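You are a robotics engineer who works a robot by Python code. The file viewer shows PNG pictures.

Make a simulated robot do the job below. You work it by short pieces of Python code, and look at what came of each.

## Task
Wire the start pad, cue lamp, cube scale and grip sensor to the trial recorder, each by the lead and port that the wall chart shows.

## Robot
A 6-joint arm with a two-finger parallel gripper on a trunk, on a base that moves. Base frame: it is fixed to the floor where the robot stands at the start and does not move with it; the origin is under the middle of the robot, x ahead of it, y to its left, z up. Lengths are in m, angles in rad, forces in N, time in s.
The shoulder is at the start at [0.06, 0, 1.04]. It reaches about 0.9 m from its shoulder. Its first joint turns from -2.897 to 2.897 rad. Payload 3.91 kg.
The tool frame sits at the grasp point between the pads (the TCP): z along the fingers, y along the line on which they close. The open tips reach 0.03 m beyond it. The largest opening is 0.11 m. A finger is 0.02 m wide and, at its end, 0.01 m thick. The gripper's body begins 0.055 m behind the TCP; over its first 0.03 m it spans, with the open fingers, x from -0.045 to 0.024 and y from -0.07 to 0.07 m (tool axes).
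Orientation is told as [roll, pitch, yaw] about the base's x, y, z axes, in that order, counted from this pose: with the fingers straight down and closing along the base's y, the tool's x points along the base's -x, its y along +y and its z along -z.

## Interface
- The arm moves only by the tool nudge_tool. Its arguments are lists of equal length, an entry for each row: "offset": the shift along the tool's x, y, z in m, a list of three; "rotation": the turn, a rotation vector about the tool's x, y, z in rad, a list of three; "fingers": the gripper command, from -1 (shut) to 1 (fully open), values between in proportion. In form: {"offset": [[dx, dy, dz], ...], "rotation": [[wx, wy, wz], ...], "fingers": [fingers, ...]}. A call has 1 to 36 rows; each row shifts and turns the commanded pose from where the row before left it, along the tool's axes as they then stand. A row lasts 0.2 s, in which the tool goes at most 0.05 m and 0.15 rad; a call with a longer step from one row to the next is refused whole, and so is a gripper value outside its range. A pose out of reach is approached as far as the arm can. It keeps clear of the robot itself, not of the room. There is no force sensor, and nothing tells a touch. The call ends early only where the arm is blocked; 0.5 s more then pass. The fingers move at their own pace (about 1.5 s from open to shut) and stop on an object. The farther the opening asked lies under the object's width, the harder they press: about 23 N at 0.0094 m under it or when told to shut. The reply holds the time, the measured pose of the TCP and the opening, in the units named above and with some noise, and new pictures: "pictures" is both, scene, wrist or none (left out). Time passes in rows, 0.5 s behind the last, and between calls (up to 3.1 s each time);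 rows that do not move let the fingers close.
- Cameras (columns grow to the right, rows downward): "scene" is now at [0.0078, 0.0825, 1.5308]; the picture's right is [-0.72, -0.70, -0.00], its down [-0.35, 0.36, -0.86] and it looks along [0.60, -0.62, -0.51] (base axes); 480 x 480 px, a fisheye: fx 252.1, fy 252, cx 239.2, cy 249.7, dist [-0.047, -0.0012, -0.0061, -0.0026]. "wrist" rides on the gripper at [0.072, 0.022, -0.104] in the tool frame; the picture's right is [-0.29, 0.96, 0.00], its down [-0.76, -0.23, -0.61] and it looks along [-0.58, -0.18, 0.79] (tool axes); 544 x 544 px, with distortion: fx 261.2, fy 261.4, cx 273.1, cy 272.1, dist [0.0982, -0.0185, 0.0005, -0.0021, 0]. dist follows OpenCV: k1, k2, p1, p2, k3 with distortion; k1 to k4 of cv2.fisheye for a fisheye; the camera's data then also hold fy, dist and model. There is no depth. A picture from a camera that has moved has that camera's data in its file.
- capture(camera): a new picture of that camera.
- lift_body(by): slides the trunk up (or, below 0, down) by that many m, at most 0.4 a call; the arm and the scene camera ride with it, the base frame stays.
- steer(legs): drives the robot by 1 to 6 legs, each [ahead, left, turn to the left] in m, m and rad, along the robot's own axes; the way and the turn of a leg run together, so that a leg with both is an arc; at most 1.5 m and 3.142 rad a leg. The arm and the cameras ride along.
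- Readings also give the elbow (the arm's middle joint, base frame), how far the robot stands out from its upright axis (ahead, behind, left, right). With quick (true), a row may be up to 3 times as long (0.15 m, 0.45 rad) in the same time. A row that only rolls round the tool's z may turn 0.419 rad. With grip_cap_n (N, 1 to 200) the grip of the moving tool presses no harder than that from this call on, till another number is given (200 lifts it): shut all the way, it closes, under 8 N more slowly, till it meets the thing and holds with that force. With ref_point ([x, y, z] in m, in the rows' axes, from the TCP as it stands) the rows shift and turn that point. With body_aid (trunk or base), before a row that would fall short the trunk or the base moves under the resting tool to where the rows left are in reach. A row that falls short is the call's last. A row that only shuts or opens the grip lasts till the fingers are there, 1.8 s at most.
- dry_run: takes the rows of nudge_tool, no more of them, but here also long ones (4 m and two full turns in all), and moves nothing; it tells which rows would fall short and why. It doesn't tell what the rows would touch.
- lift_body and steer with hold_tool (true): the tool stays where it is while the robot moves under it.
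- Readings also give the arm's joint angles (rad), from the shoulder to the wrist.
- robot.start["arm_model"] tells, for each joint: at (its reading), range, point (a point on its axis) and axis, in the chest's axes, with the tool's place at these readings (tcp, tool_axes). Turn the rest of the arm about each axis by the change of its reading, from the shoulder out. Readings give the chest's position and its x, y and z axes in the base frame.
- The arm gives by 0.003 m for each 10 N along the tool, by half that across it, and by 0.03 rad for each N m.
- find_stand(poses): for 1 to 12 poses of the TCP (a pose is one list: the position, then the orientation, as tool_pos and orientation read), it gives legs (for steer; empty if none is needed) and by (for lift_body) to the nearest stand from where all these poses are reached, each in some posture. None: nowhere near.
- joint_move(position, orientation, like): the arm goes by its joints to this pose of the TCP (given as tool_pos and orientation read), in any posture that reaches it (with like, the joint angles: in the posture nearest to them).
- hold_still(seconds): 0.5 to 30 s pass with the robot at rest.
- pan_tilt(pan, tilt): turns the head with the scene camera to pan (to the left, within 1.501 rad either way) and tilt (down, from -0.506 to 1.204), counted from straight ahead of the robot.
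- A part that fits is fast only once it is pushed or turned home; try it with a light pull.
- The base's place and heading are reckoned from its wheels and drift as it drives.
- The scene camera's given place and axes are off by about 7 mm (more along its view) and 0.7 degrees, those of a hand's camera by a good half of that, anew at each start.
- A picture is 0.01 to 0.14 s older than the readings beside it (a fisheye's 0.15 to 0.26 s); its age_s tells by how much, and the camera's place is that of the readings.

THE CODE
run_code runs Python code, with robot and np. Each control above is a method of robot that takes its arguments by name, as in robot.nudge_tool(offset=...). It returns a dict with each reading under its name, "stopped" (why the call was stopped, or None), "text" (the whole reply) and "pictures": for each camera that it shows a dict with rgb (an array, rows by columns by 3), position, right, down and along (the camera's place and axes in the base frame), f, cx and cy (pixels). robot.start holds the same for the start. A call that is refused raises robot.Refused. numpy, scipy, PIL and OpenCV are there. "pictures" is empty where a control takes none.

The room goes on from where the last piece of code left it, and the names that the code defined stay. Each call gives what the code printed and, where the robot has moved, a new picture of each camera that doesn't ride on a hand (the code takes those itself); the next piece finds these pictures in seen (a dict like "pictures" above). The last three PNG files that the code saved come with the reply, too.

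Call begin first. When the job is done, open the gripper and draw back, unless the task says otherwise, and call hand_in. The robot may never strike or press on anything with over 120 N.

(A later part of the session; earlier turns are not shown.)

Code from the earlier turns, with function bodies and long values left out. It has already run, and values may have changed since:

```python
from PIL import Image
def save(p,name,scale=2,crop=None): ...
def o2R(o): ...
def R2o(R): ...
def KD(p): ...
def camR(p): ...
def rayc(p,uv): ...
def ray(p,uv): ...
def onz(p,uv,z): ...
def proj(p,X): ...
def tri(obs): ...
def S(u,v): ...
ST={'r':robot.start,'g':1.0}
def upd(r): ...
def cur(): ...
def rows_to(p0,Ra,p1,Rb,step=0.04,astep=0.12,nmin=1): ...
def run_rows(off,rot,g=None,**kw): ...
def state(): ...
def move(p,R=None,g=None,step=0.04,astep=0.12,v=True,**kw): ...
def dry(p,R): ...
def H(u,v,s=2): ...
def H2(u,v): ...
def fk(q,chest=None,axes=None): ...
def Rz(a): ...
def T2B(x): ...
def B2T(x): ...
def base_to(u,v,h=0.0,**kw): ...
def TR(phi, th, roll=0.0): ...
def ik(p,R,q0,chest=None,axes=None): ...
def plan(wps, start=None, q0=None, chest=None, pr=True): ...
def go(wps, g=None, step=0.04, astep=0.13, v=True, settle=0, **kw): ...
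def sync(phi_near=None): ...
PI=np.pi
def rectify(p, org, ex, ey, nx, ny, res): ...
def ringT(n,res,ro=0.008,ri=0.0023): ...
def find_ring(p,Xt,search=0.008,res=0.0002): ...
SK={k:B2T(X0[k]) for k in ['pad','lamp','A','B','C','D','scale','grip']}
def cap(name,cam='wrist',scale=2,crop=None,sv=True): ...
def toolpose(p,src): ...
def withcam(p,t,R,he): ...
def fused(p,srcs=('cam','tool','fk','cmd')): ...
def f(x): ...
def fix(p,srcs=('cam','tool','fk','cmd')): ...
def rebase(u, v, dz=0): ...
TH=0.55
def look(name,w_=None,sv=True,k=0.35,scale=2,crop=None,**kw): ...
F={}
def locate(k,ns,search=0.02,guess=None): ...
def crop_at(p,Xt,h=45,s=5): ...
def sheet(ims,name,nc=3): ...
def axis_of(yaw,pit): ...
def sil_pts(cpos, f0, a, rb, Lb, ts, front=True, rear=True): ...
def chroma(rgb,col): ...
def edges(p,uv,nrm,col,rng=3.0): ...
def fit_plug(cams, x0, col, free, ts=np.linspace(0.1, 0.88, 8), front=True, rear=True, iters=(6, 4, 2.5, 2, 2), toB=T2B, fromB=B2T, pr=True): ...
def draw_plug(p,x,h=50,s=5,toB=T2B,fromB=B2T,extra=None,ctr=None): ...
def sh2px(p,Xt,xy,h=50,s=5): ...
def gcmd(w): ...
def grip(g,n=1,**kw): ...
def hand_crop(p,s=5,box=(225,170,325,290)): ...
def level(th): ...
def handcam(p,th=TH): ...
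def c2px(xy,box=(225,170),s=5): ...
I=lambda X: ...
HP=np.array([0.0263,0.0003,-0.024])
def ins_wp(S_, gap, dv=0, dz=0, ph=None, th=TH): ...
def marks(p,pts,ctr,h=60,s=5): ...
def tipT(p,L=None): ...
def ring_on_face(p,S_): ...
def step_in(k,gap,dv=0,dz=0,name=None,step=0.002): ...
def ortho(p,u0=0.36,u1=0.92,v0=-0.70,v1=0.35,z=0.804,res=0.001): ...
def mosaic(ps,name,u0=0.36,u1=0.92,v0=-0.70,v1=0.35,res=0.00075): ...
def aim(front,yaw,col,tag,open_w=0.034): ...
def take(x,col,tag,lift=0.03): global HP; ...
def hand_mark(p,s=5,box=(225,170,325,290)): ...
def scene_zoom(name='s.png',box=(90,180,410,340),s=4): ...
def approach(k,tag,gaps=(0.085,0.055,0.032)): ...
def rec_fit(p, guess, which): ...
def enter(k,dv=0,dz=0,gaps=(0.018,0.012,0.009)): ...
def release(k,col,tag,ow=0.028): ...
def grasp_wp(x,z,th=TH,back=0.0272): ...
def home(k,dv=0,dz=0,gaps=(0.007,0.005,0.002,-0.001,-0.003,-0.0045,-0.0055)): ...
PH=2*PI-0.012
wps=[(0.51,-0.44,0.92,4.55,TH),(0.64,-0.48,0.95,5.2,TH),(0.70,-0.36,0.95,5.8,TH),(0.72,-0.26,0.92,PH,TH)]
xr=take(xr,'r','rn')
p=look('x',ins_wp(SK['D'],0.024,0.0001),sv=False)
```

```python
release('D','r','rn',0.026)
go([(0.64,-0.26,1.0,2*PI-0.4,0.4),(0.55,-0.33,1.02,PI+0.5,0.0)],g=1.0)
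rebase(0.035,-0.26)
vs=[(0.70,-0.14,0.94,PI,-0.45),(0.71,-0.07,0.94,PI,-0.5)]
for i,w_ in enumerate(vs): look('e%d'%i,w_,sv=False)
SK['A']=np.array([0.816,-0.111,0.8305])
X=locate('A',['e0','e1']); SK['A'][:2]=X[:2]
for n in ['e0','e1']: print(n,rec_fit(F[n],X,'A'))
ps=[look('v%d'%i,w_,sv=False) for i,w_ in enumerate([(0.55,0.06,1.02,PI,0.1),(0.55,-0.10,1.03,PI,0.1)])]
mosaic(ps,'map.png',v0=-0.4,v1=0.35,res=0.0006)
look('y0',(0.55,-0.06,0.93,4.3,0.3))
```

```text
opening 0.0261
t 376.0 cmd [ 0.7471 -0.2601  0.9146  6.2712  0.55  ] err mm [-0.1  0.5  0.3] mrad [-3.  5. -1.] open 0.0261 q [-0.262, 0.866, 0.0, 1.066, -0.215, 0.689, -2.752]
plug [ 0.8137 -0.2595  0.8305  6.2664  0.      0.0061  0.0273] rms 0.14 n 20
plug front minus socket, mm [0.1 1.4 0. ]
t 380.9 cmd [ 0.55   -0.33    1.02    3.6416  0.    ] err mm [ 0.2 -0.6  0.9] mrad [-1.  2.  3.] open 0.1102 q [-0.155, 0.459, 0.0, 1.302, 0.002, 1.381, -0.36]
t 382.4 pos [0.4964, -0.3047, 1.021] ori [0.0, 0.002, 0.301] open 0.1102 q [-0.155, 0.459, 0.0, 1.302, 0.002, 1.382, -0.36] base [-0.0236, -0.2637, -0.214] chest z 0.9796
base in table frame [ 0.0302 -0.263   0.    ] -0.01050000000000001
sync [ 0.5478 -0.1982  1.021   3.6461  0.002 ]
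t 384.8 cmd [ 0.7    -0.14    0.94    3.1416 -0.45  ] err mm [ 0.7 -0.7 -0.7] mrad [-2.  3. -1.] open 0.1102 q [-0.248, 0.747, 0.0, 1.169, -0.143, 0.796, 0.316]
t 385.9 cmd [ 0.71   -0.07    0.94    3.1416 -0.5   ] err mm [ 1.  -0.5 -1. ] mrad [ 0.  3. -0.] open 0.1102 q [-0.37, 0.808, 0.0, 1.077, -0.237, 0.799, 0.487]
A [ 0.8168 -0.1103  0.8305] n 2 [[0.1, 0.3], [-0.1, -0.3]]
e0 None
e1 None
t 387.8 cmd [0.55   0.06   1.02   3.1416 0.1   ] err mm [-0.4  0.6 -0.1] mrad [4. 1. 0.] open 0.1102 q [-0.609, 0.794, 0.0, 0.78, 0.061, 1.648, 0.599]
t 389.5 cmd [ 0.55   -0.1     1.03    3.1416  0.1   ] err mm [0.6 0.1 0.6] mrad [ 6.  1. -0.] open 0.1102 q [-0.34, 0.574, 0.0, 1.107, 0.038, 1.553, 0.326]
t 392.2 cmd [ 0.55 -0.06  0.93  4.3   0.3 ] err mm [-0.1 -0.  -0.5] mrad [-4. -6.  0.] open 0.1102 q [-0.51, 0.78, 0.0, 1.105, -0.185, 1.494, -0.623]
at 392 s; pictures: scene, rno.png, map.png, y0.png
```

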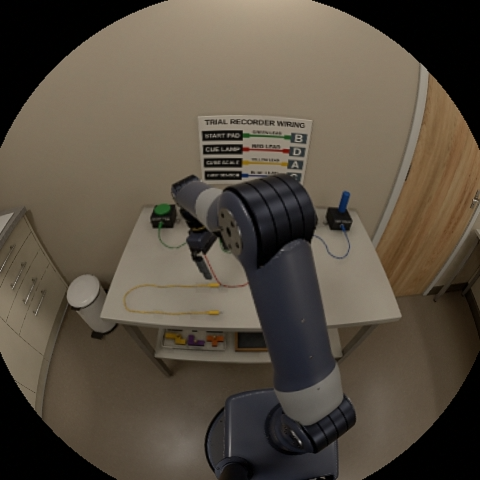

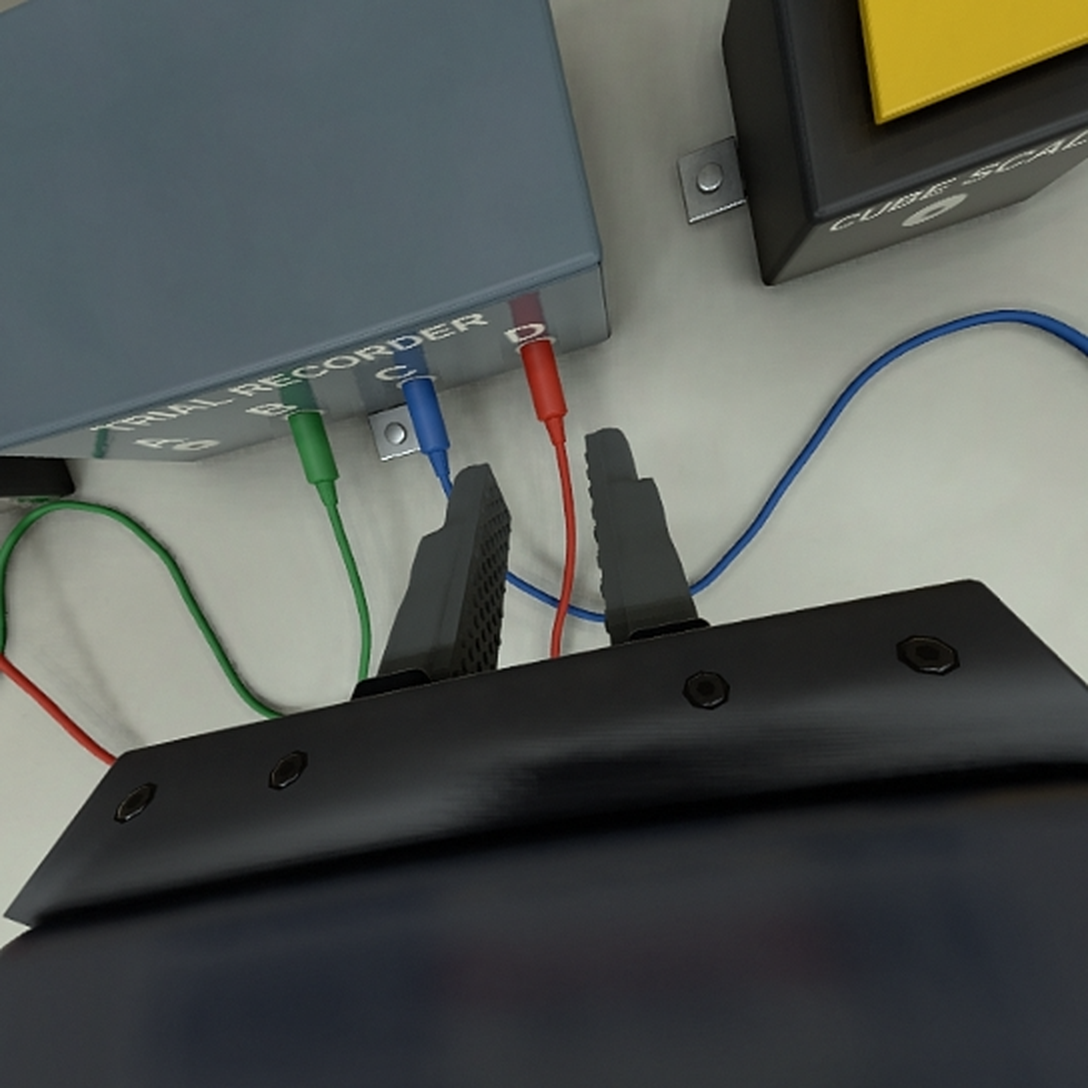

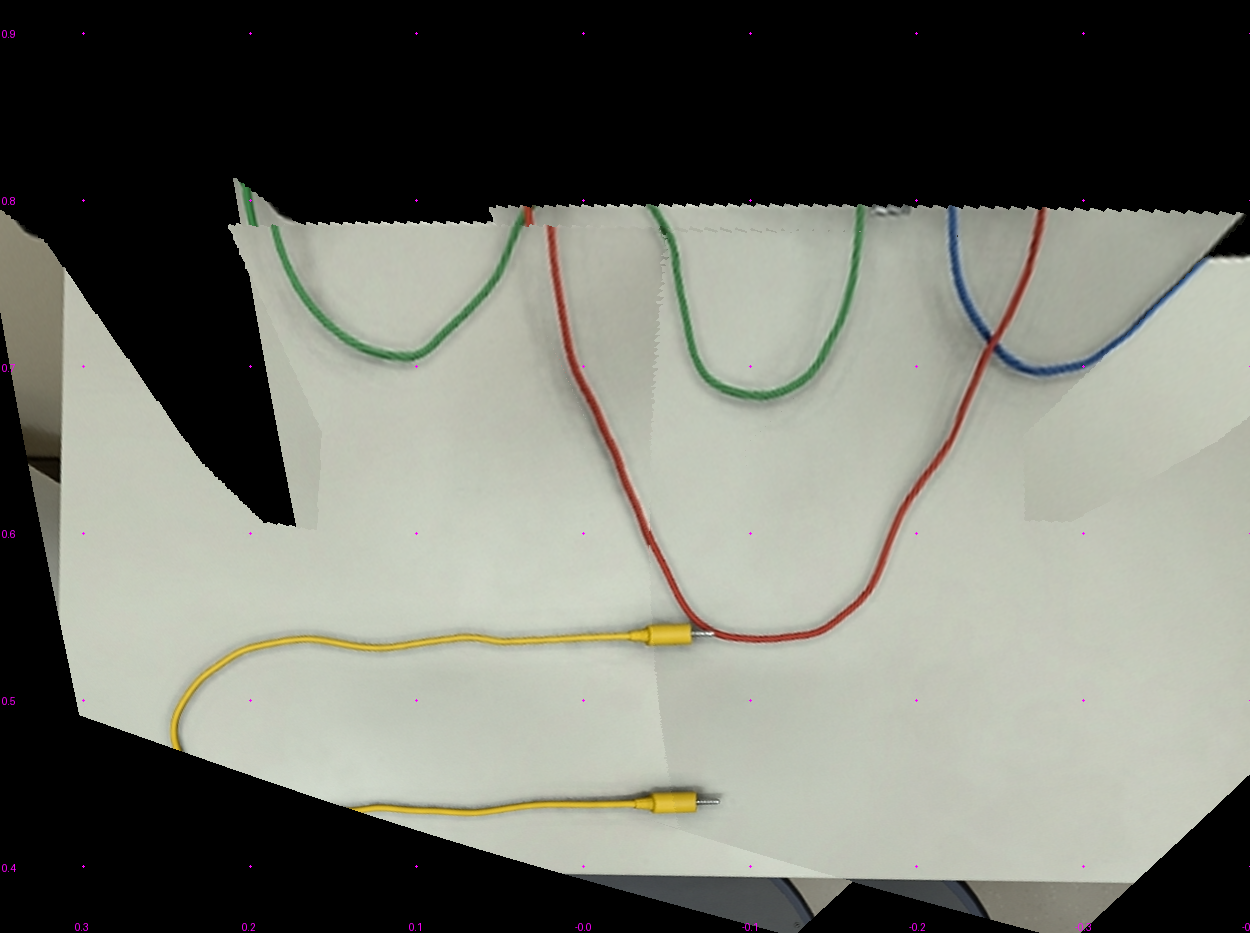

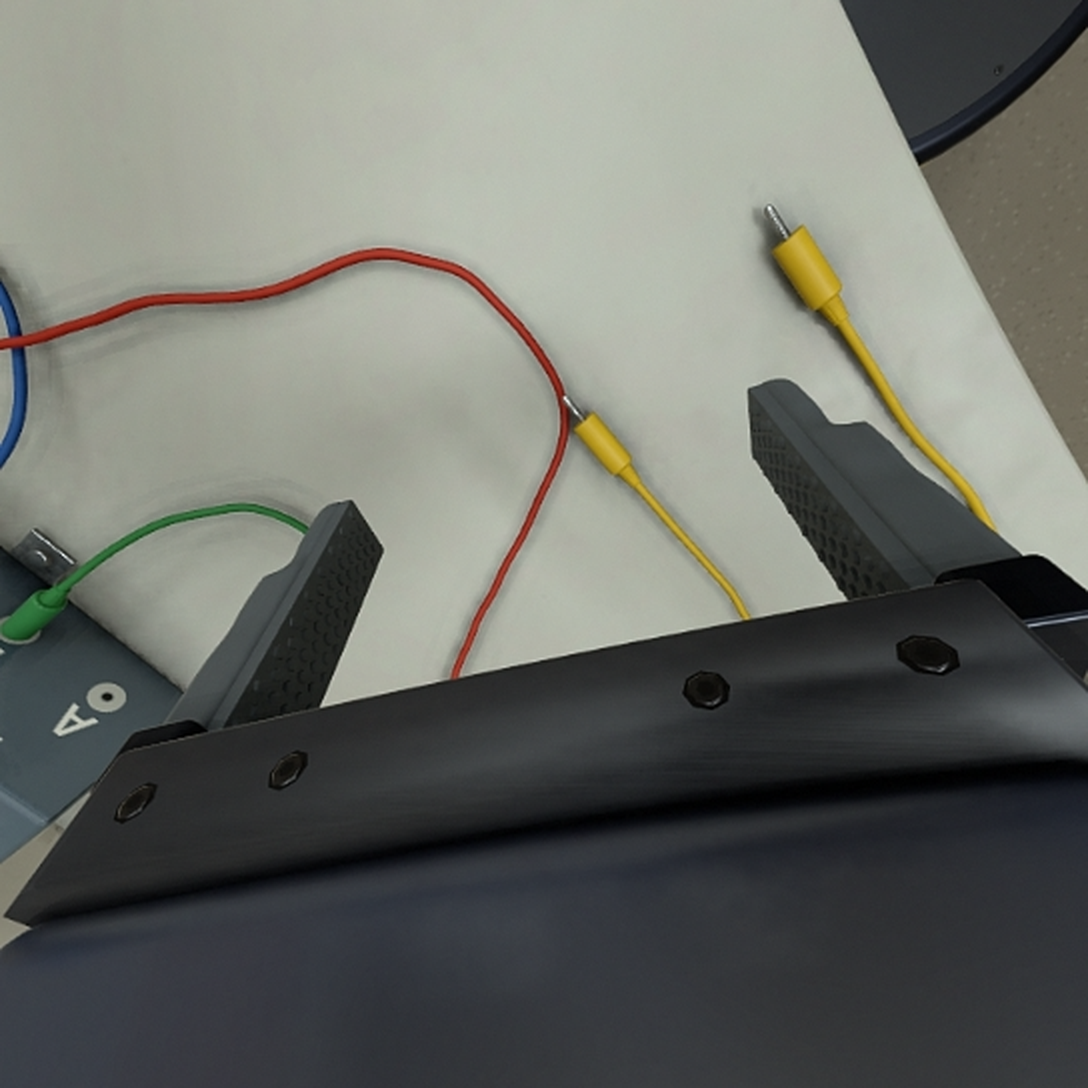

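```python
wps=[(0.545,-0.03,0.92,4.8,TH),(0.65,-0.08,0.94,5.6,TH),(0.72,-0.11,0.91,PH,TH)]
print(plan([(0.54,-0.037,0.9,4.72,TH),(0.54,-0.037,0.83,4.72,TH)]+wps+[(0.79,-0.11,0.855,PH,TH)]))
xy=aim((0.540,-0.064),4.72,'y','yf',open_w=0.024)
fit_plug([F['y0'],F['yfa'],F['yfb'],F['v1'],F['v0']],xy,'y',[0,1,2,3,4],iters=(3,2,2))
```

```text
[ 0.54  -0.037  0.9    4.72   0.55 ] q [-0.66  0.87  0.    1.11 -0.43  1.52 -0.83] margin 0.48 err 0.0000 minq5 1.52
[ 0.54  -0.037  0.83   4.72   0.55 ] q [-0.66  0.98  0.    1.14 -0.44  1.39 -0.77] margin 0.56 err 0.0000 minq5 1.39
[ 0.545 -0.03   0.92   4.8    0.55 ] q [-0.67  0.85  0.    1.08 -0.46  1.53 -0.91] margin 0.48 err 0.0000 minq5 1.46
[ 0.65 -0.08  0.94  5.6   0.55] q [-0.5   0.77  0.    1.17 -0.59  1.06 -1.71] margin 0.58 err 0.0000 minq5 1.06
[ 0.72   -0.11    0.91    6.2712  0.55  ] q [-0.3   0.82  0.    1.17 -0.26  0.64 -2.67] margin 0.34 err 0.0000 minq5 0.64
[ 0.79   -0.11    0.855   6.2712  0.55  ] q [-0.27  1.07  0.    0.87 -0.22  0.68 -2.73] margin 0.27 err 0.0000 minq5 0.65
True
t 393.7 cmd [ 0.5398 -0.0368  0.9     4.72    0.55  ] err mm [ 0.5  0.3 -0.9] mrad [3. 4. 2.] open 0.0437 q [-0.654, 0.873, 0.0, 1.107, -0.431, 1.515, -0.836]
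plug [ 0.5386 -0.0641  0.807   4.738   0.      0.0061  0.0273] rms 0.25 n 24
t 394.8 cmd [ 0.538  -0.0369  0.85    4.738   0.55  ] err mm [0.8 1.1 0.2] mrad [ 0. -1. -1.] open 0.0237 q [-0.661, 0.941, 0.0, 1.148, -0.443, 1.41, -0.792]
plug [ 0.5384 -0.0633  0.807   4.7452  0.      0.0061  0.0273] rms 0.25 n 24
plug [ 0.5385 -0.0641  0.808   4.726   0.1097  0.0061  0.0273] rms 0.41 n 120
at 395 s; pictures: scene, yfb.png, sheet.png
```

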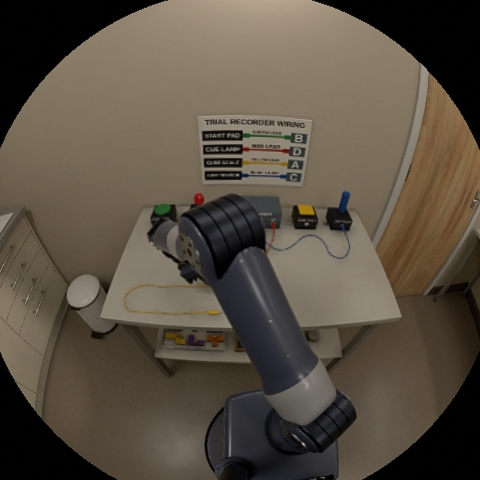

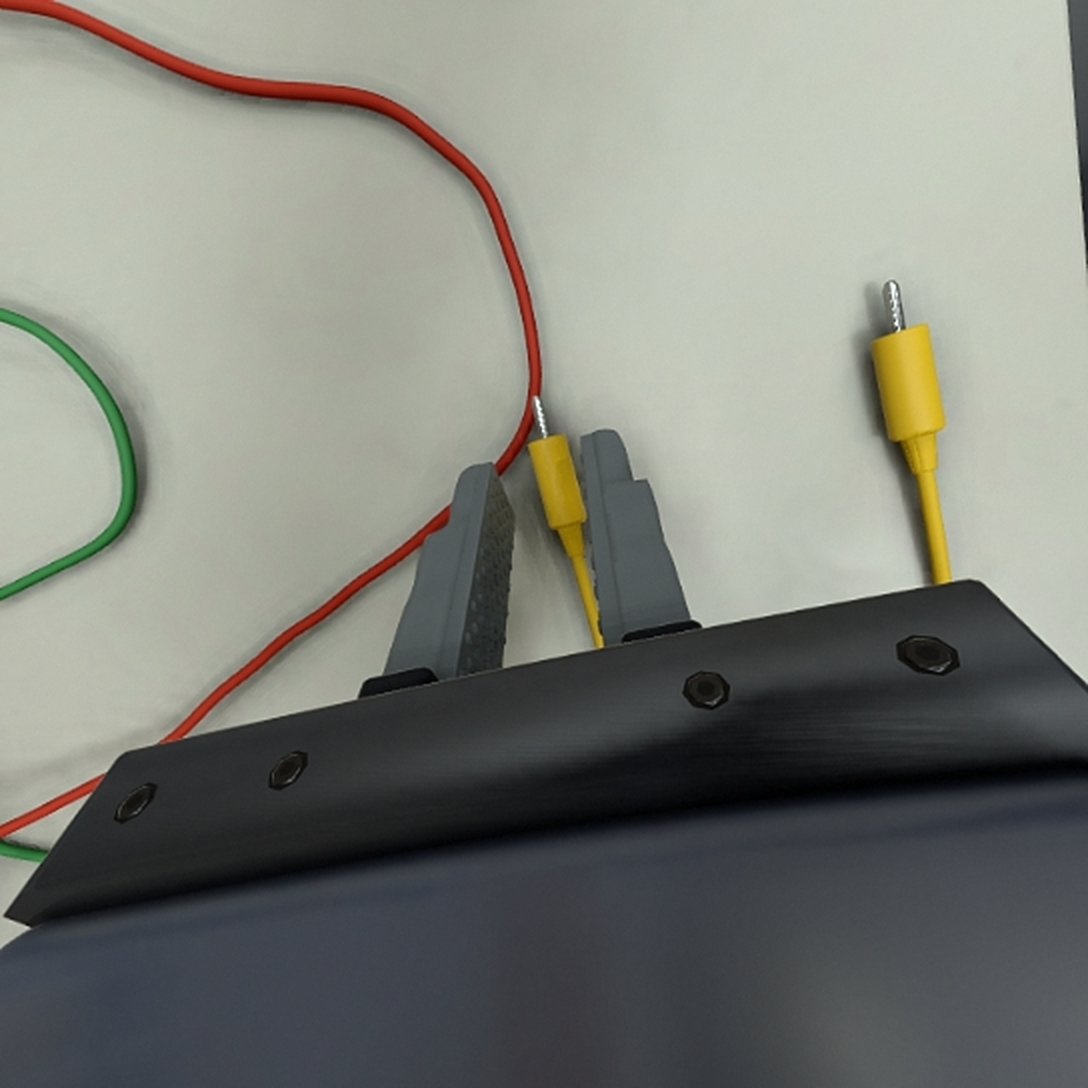

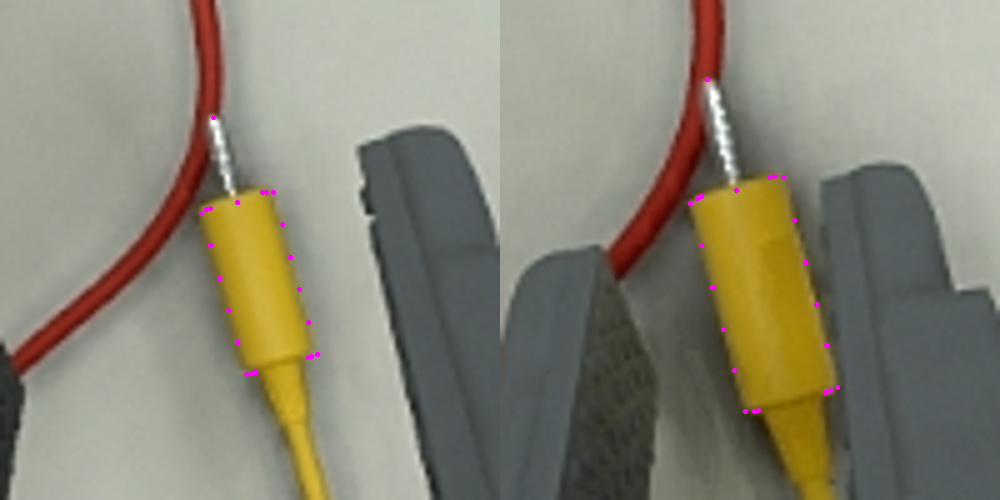

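```python
go(grasp_wp(xy,0.90),g=gcmd(0.09))
pa=look('ys0',(0.545,-0.055,0.875,PI+0.1,-0.35),sv=False)
pb=look('ys1',(0.535,-0.055,0.875,PI+0.1,0.1),sv=False)
x5=fit_plug([pa,pb,F['yfa'],F['yfb']],xy,'y',[0,1,2,3,4],iters=(3,2,2))
x6=fit_plug([pa],x5,'y',[1,2,4],iters=(3,2,2))
sheet([draw_plug(pa,x5,h=50,s=7),draw_plug(pb,x5,h=50,s=7)],'sheet.png')
```

```text
t 395.9 cmd [ 0.5375 -0.0361  0.9     4.7452  0.55  ] err mm [ 0.1  1.3 -0.6] mrad [ 2. -2.  1.] open 0.0896 q [-0.663, 0.866, 0.0, 1.121, -0.44, 1.503, -0.841]
t 399.4 cmd [ 0.545  -0.055   0.875   3.2416 -0.35  ] err mm [-0.8  1.5 -0.5] mrad [ 2. -5. -3.] open 0.0896 q [-0.503, 0.602, 0.0, 1.623, -0.234, 0.597, 0.565]
t 400.9 cmd [ 0.535  -0.055   0.875   3.2416  0.1   ] err mm [ 0.4  1.  -0.4] mrad [ 3.  4. -1.] open 0.0896 q [-0.44, 0.75, 0.0, 1.319, 0.04, 1.168, 0.311]
plug [ 0.5384 -0.0638  0.8085  4.742   0.0076  0.0061  0.0273] rms 0.47 n 96
plug [ 0.5384 -0.064   0.8086  4.742   0.0162  0.0061  0.0273] rms 0.49 n 24
at 401 s; pictures: scene, sheet.png
```

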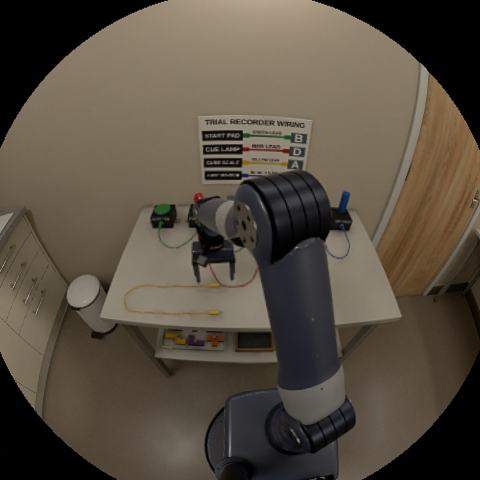

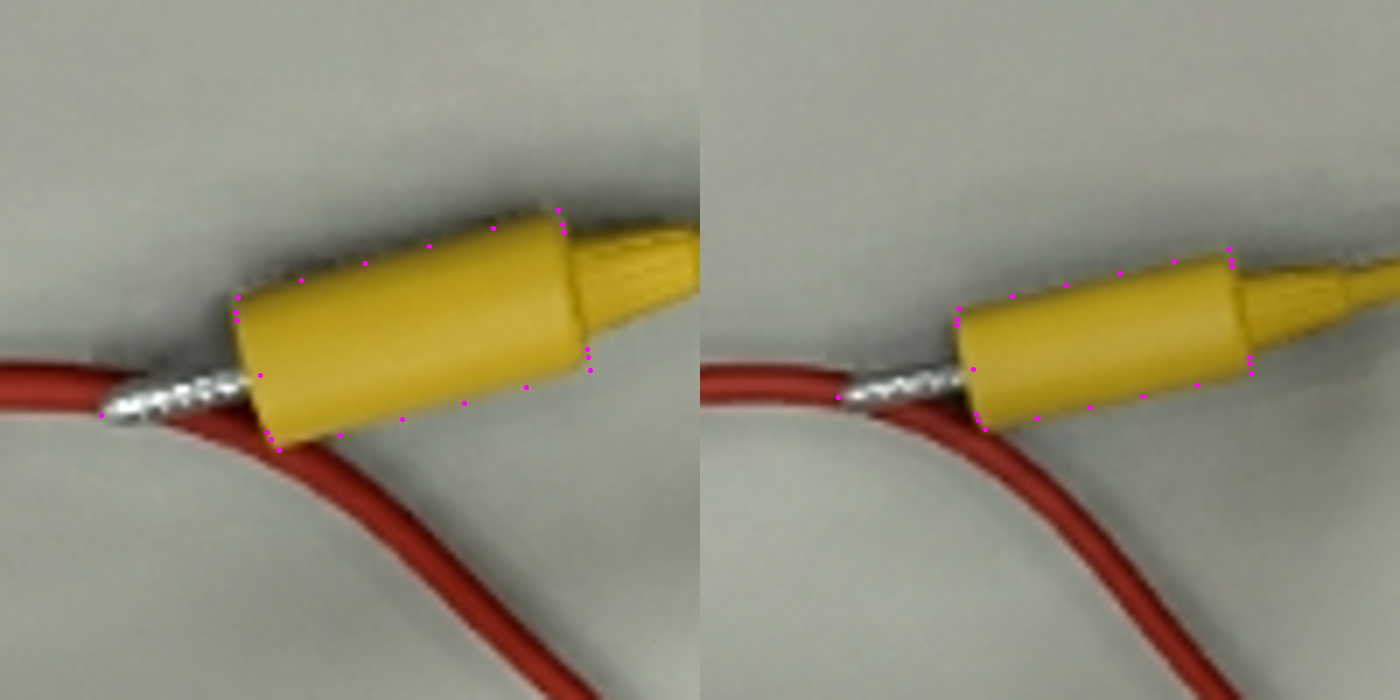

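```python
go((0.54,-0.045,0.90,4.2,0.3))
xy=aim(xy[:2],xy[3],'y','yf',open_w=0.024)
xy=take(xy,'y','yf'); HP[1]=0.0
save(F['yf2'],'yf2.png',2)
```

```text
t 402.9 cmd [ 0.54  -0.045  0.9    4.2    0.3  ] err mm [ 0.2  0.7 -0.2] mrad [ 2.  3. -3.] open 0.0896 q [-0.532, 0.824, 0.0, 1.126, -0.152, 1.456, -0.497]
t 404.6 cmd [ 0.5375 -0.0361  0.9     4.7452  0.55  ] err mm [ 0.1  0.  -0.2] mrad [-2. -1.  5.] open 0.0442 q [-0.663, 0.864, 0.0, 1.126, -0.443, 1.501, -0.845]
plug [ 0.5384 -0.0633  0.807   4.7491  0.      0.0061  0.0273] rms 0.29 n 24
t 405.7 cmd [ 0.5374 -0.0361  0.85    4.7491  0.55  ] err mm [ 0.3 -0.  -0.7] mrad [-4.  1.  0.] open 0.0242 q [-0.663, 0.941, 0.0, 1.154, -0.449, 1.408, -0.798]
plug [ 0.5387 -0.0639  0.807   4.7423  0.      0.0061  0.0273] rms 0.28 n 24
t 407.7 cmd [ 0.5377 -0.036   0.8309  4.7416  0.55  ] err mm [1.2 0.8 0.6] mrad [ 6.  1. -3.] open 0.0242 q [-0.66, 0.97, 0.0, 1.154, -0.443, 1.375, -0.782]
opening 0.0113
plug [ 0.027  -0.0005 -0.0245  0.0078  0.      0.0061  0.0273] rms 0.37 n 24
z [0.8317 0.8319 0.8309] HP [ 0.027   0.0003 -0.0245]
t 410.2 cmd [ 0.5377 -0.036   0.8609  4.7416  0.55  ] err mm [-0.1  0.7 -0.1] mrad [ 6.  2. -4.] open 0.0113 q [-0.661, 0.922, 0.0, 1.143, -0.438, 1.431, -0.806]
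at 410 s; pictures: scene, yfb.png, sheet.png, yf2.png
```

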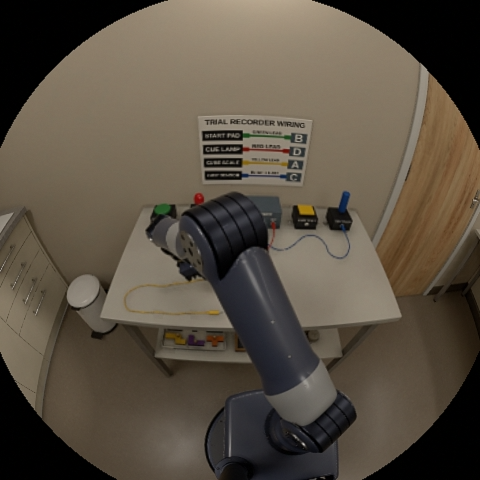

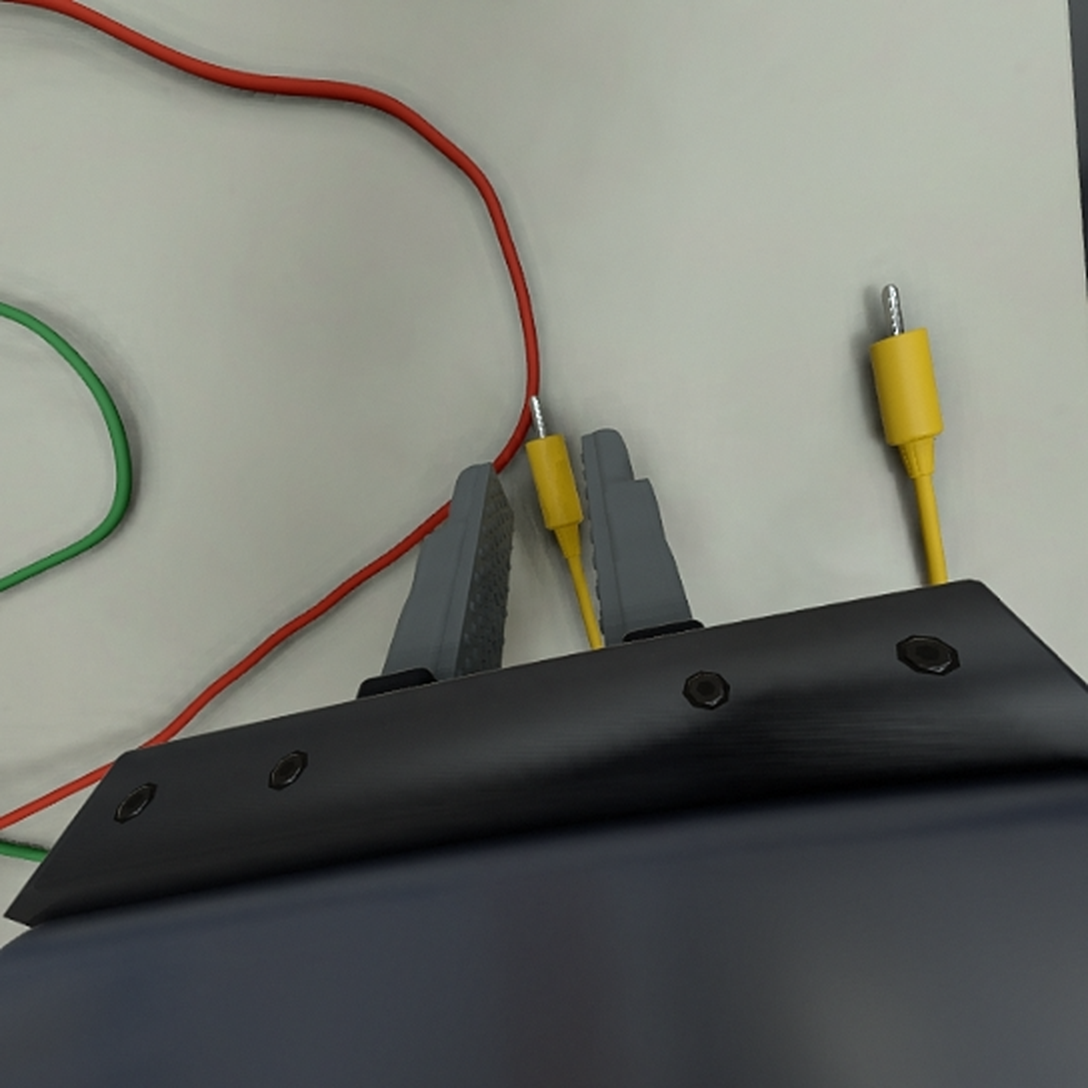

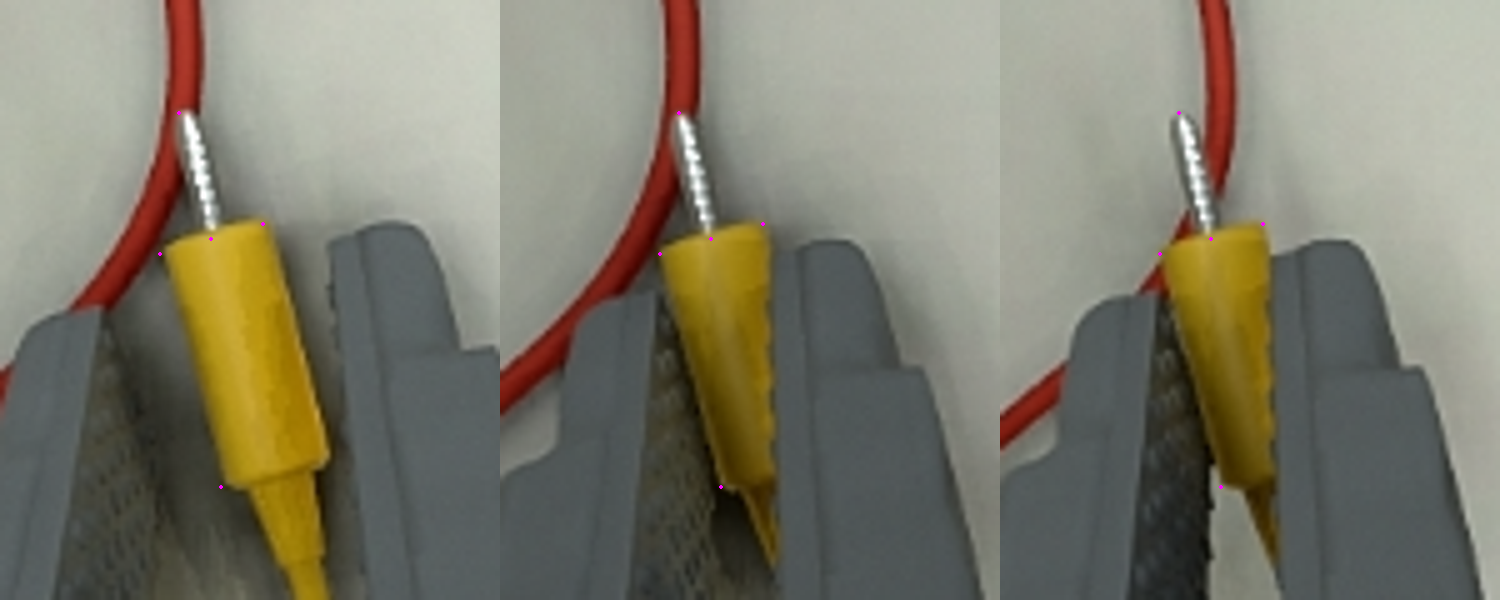

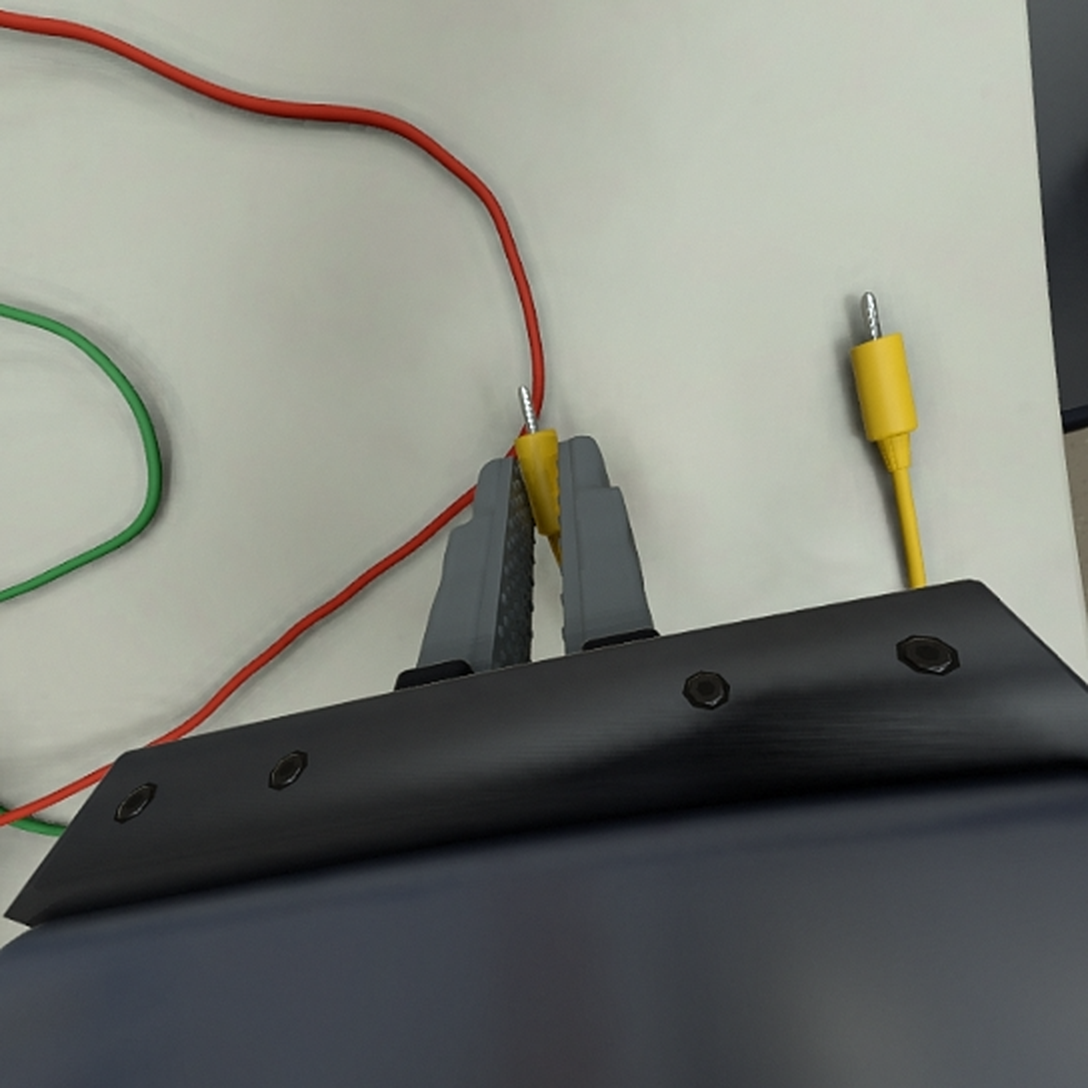

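```python
HP[2]=-0.0241
go(wps,step=0.025,astep=0.1)
approach('A','yf',gaps=(0.064,0.048,0.032))
for n in ['yfn0','yfn1','yfn2']: print(n,rec_fit(F[n],SK['A'],'A'),tipT(F[n]))
sheet([hand_mark(F[n],7,(235,180,305,285)) for n in ('yf2','yfn2')],'hm.png')
```

```text
t 414.2 cmd [ 0.72   -0.11    0.91    6.2712  0.55  ] err mm [ 1.1 -0.8  0.5] mrad [ 5.  1. -6.] open 0.0113 q [-0.302, 0.82, 0.0, 1.166, -0.264, 0.639, -2.662]
t 415.5 cmd [ 0.7258 -0.1092  0.8546  6.2712  0.55  ] err mm [-0.6 -1.4 -0.1] mrad [ 3.  1. -8.] open 0.0113 q [-0.3, 0.916, 0.0, 1.182, -0.311, 0.534, -2.606]
ring [ 0.8153 -0.1099  0.8305] 0.94 tip [ 0.7665 -0.1111  0.8304]
t 416.5 cmd [ 0.7402 -0.109   0.8546  6.2712  0.55  ] err mm [ 0.4 -0.5 -0.1] mrad [3. 2. 2.] open 0.0113 q [-0.293, 0.948, 0.0, 1.117, -0.281, 0.562, -2.651]
ring [ 0.815  -0.1101  0.8305] 0.95 tip [ 0.781  -0.1099  0.8303]
t 418.0 cmd [ 0.756  -0.1093  0.8546  6.2712  0.55  ] err mm [-0.5 -0.6  0.8] mrad [3. 2. 2.] open 0.0113 q [-0.284, 0.984, 0.0, 1.044, -0.258, 0.595, -2.681]
ring [ 0.8154 -0.1098  0.8305] 0.94 tip [ 0.7968 -0.1102  0.831 ]
tri [ 0.8155 -0.1098  0.8298]
socket A [ 0.8152 -0.1099  0.8305]
yfn0 None [ 0.7665 -0.1111  0.8304]
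yfn1 None [ 0.781  -0.1099  0.8303]
yfn2 None [ 0.7968 -0.1102  0.831 ]
at 418 s; pictures: scene, yfn1.png, sheet.png, hm.png
```

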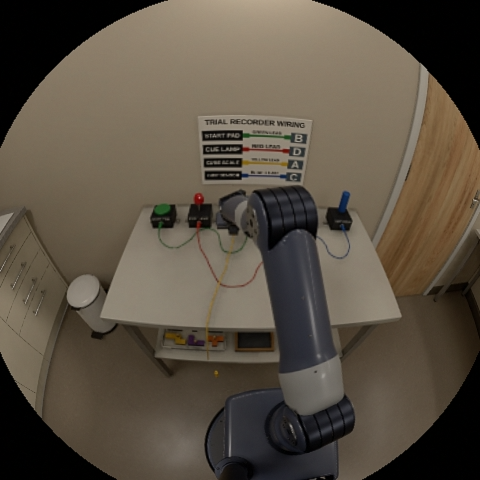

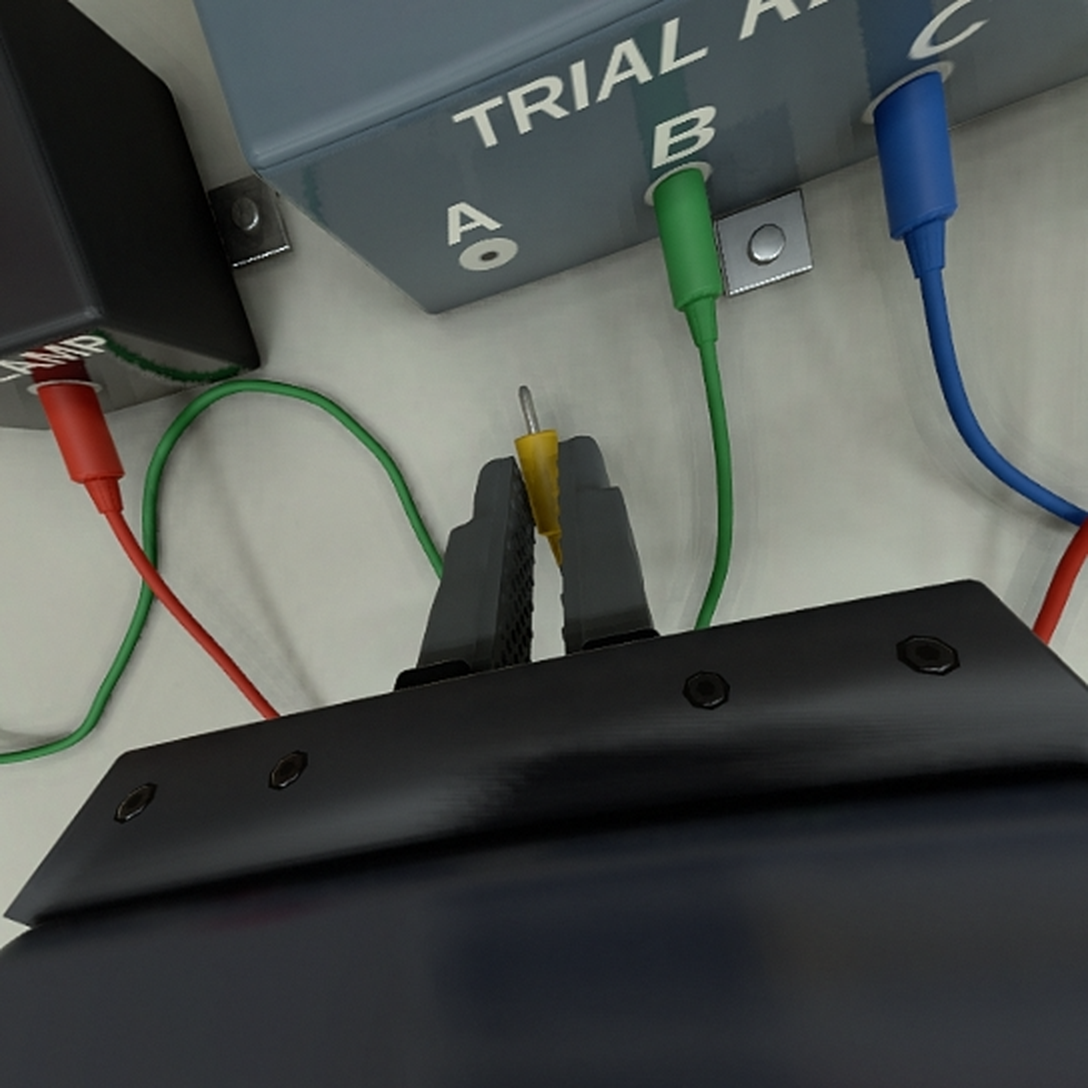

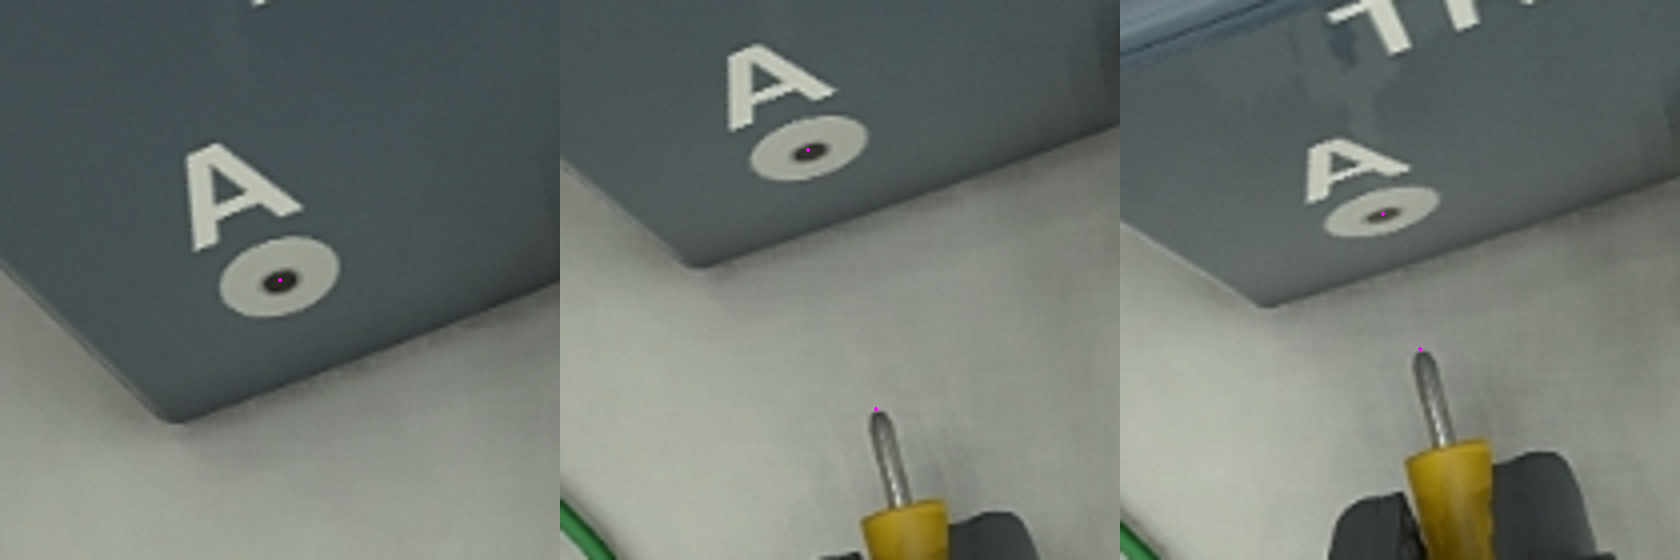

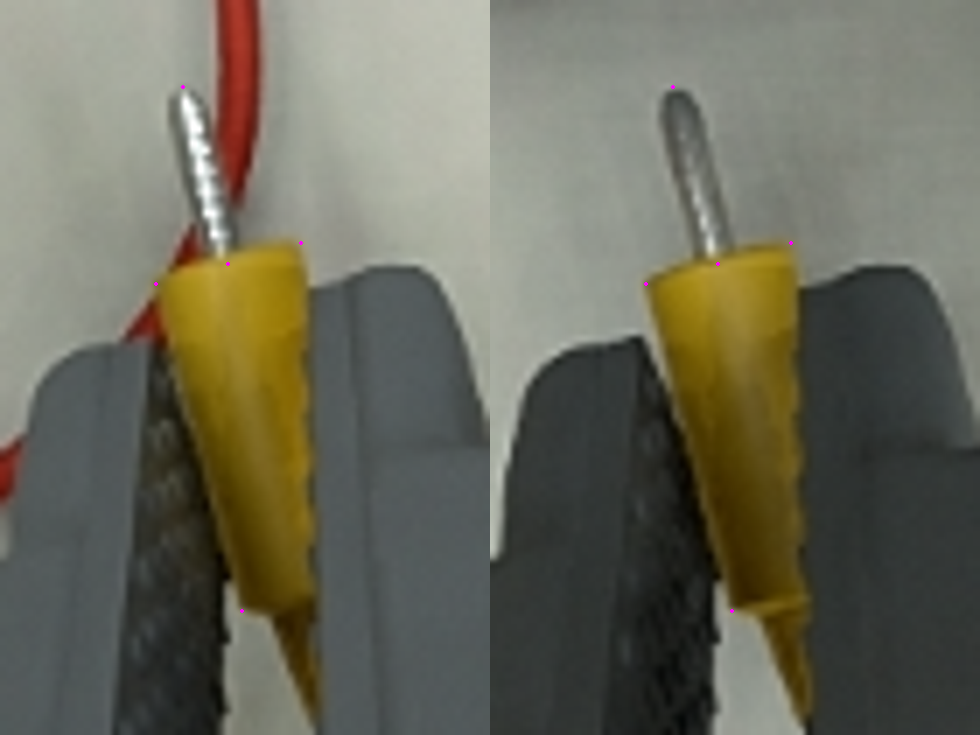

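```python
ims=[]
for i in range(4):
    upd(robot.hold_still(seconds=0.7)); q=robot.capture(camera='scene')['pictures']['scene']
    ims.append(Image.fromarray(q['rgb']).crop((170,220,270,400)).resize((450,810),Image.LANCZOS))
sheet(ims,'s.png',4)
```

```text
at 425 s; pictures: scene, s.png
```

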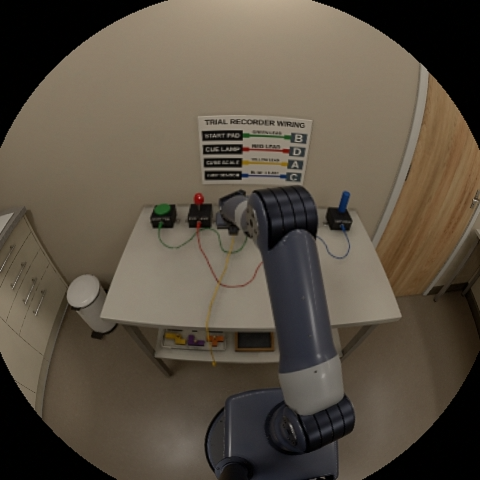

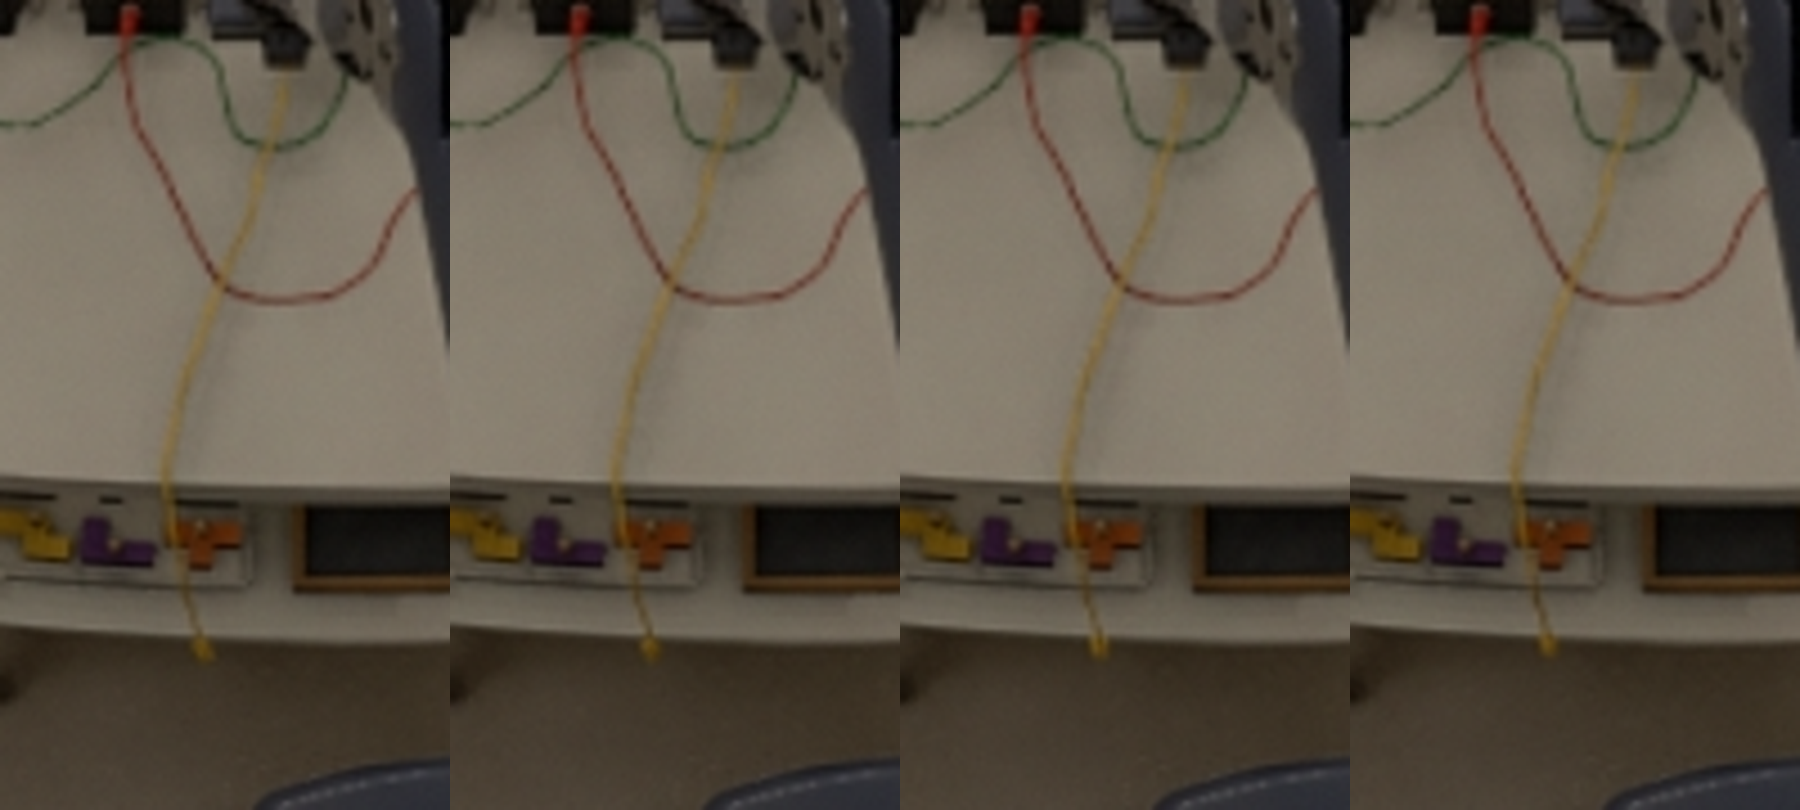

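```python
p=look('x',ins_wp(SK['A'],0.024,0.0002),sv=False); print(ring_on_face(p,SK['A']),tipT(p))
enter('A',0.0003,0.0)
```

```text
t 426.4 cmd [ 0.7642 -0.1091  0.8546  6.2712  0.55  ] err mm [-0.  -0.6  1. ] mrad [3. 2. 0.] open 0.0113 q [-0.283, 1.005, 0.0, 1.002, -0.25, 0.614, -2.693]
(array([ 0.8158, -0.1095,  0.8305]), 0.940341591835022) [ 0.8054 -0.1093  0.8308]
gap 18.0 err [ 0.6 -0.   0.3] [ 3. -0.  1.] front-socket [-17.4   0.6   0.3] open 0.0113
gap 12.0 err [0.8 0.  0.4] [3. 2. 0.] front-socket [-11.3   0.6   0.3] open 0.0113
gap 9.0 err [ 0.1 -0.   0.1] [-5.  3. -7.] front-socket [-9.   0.1  0. ] open 0.0113
at 430 s; pictures: scene, sheet.png
```

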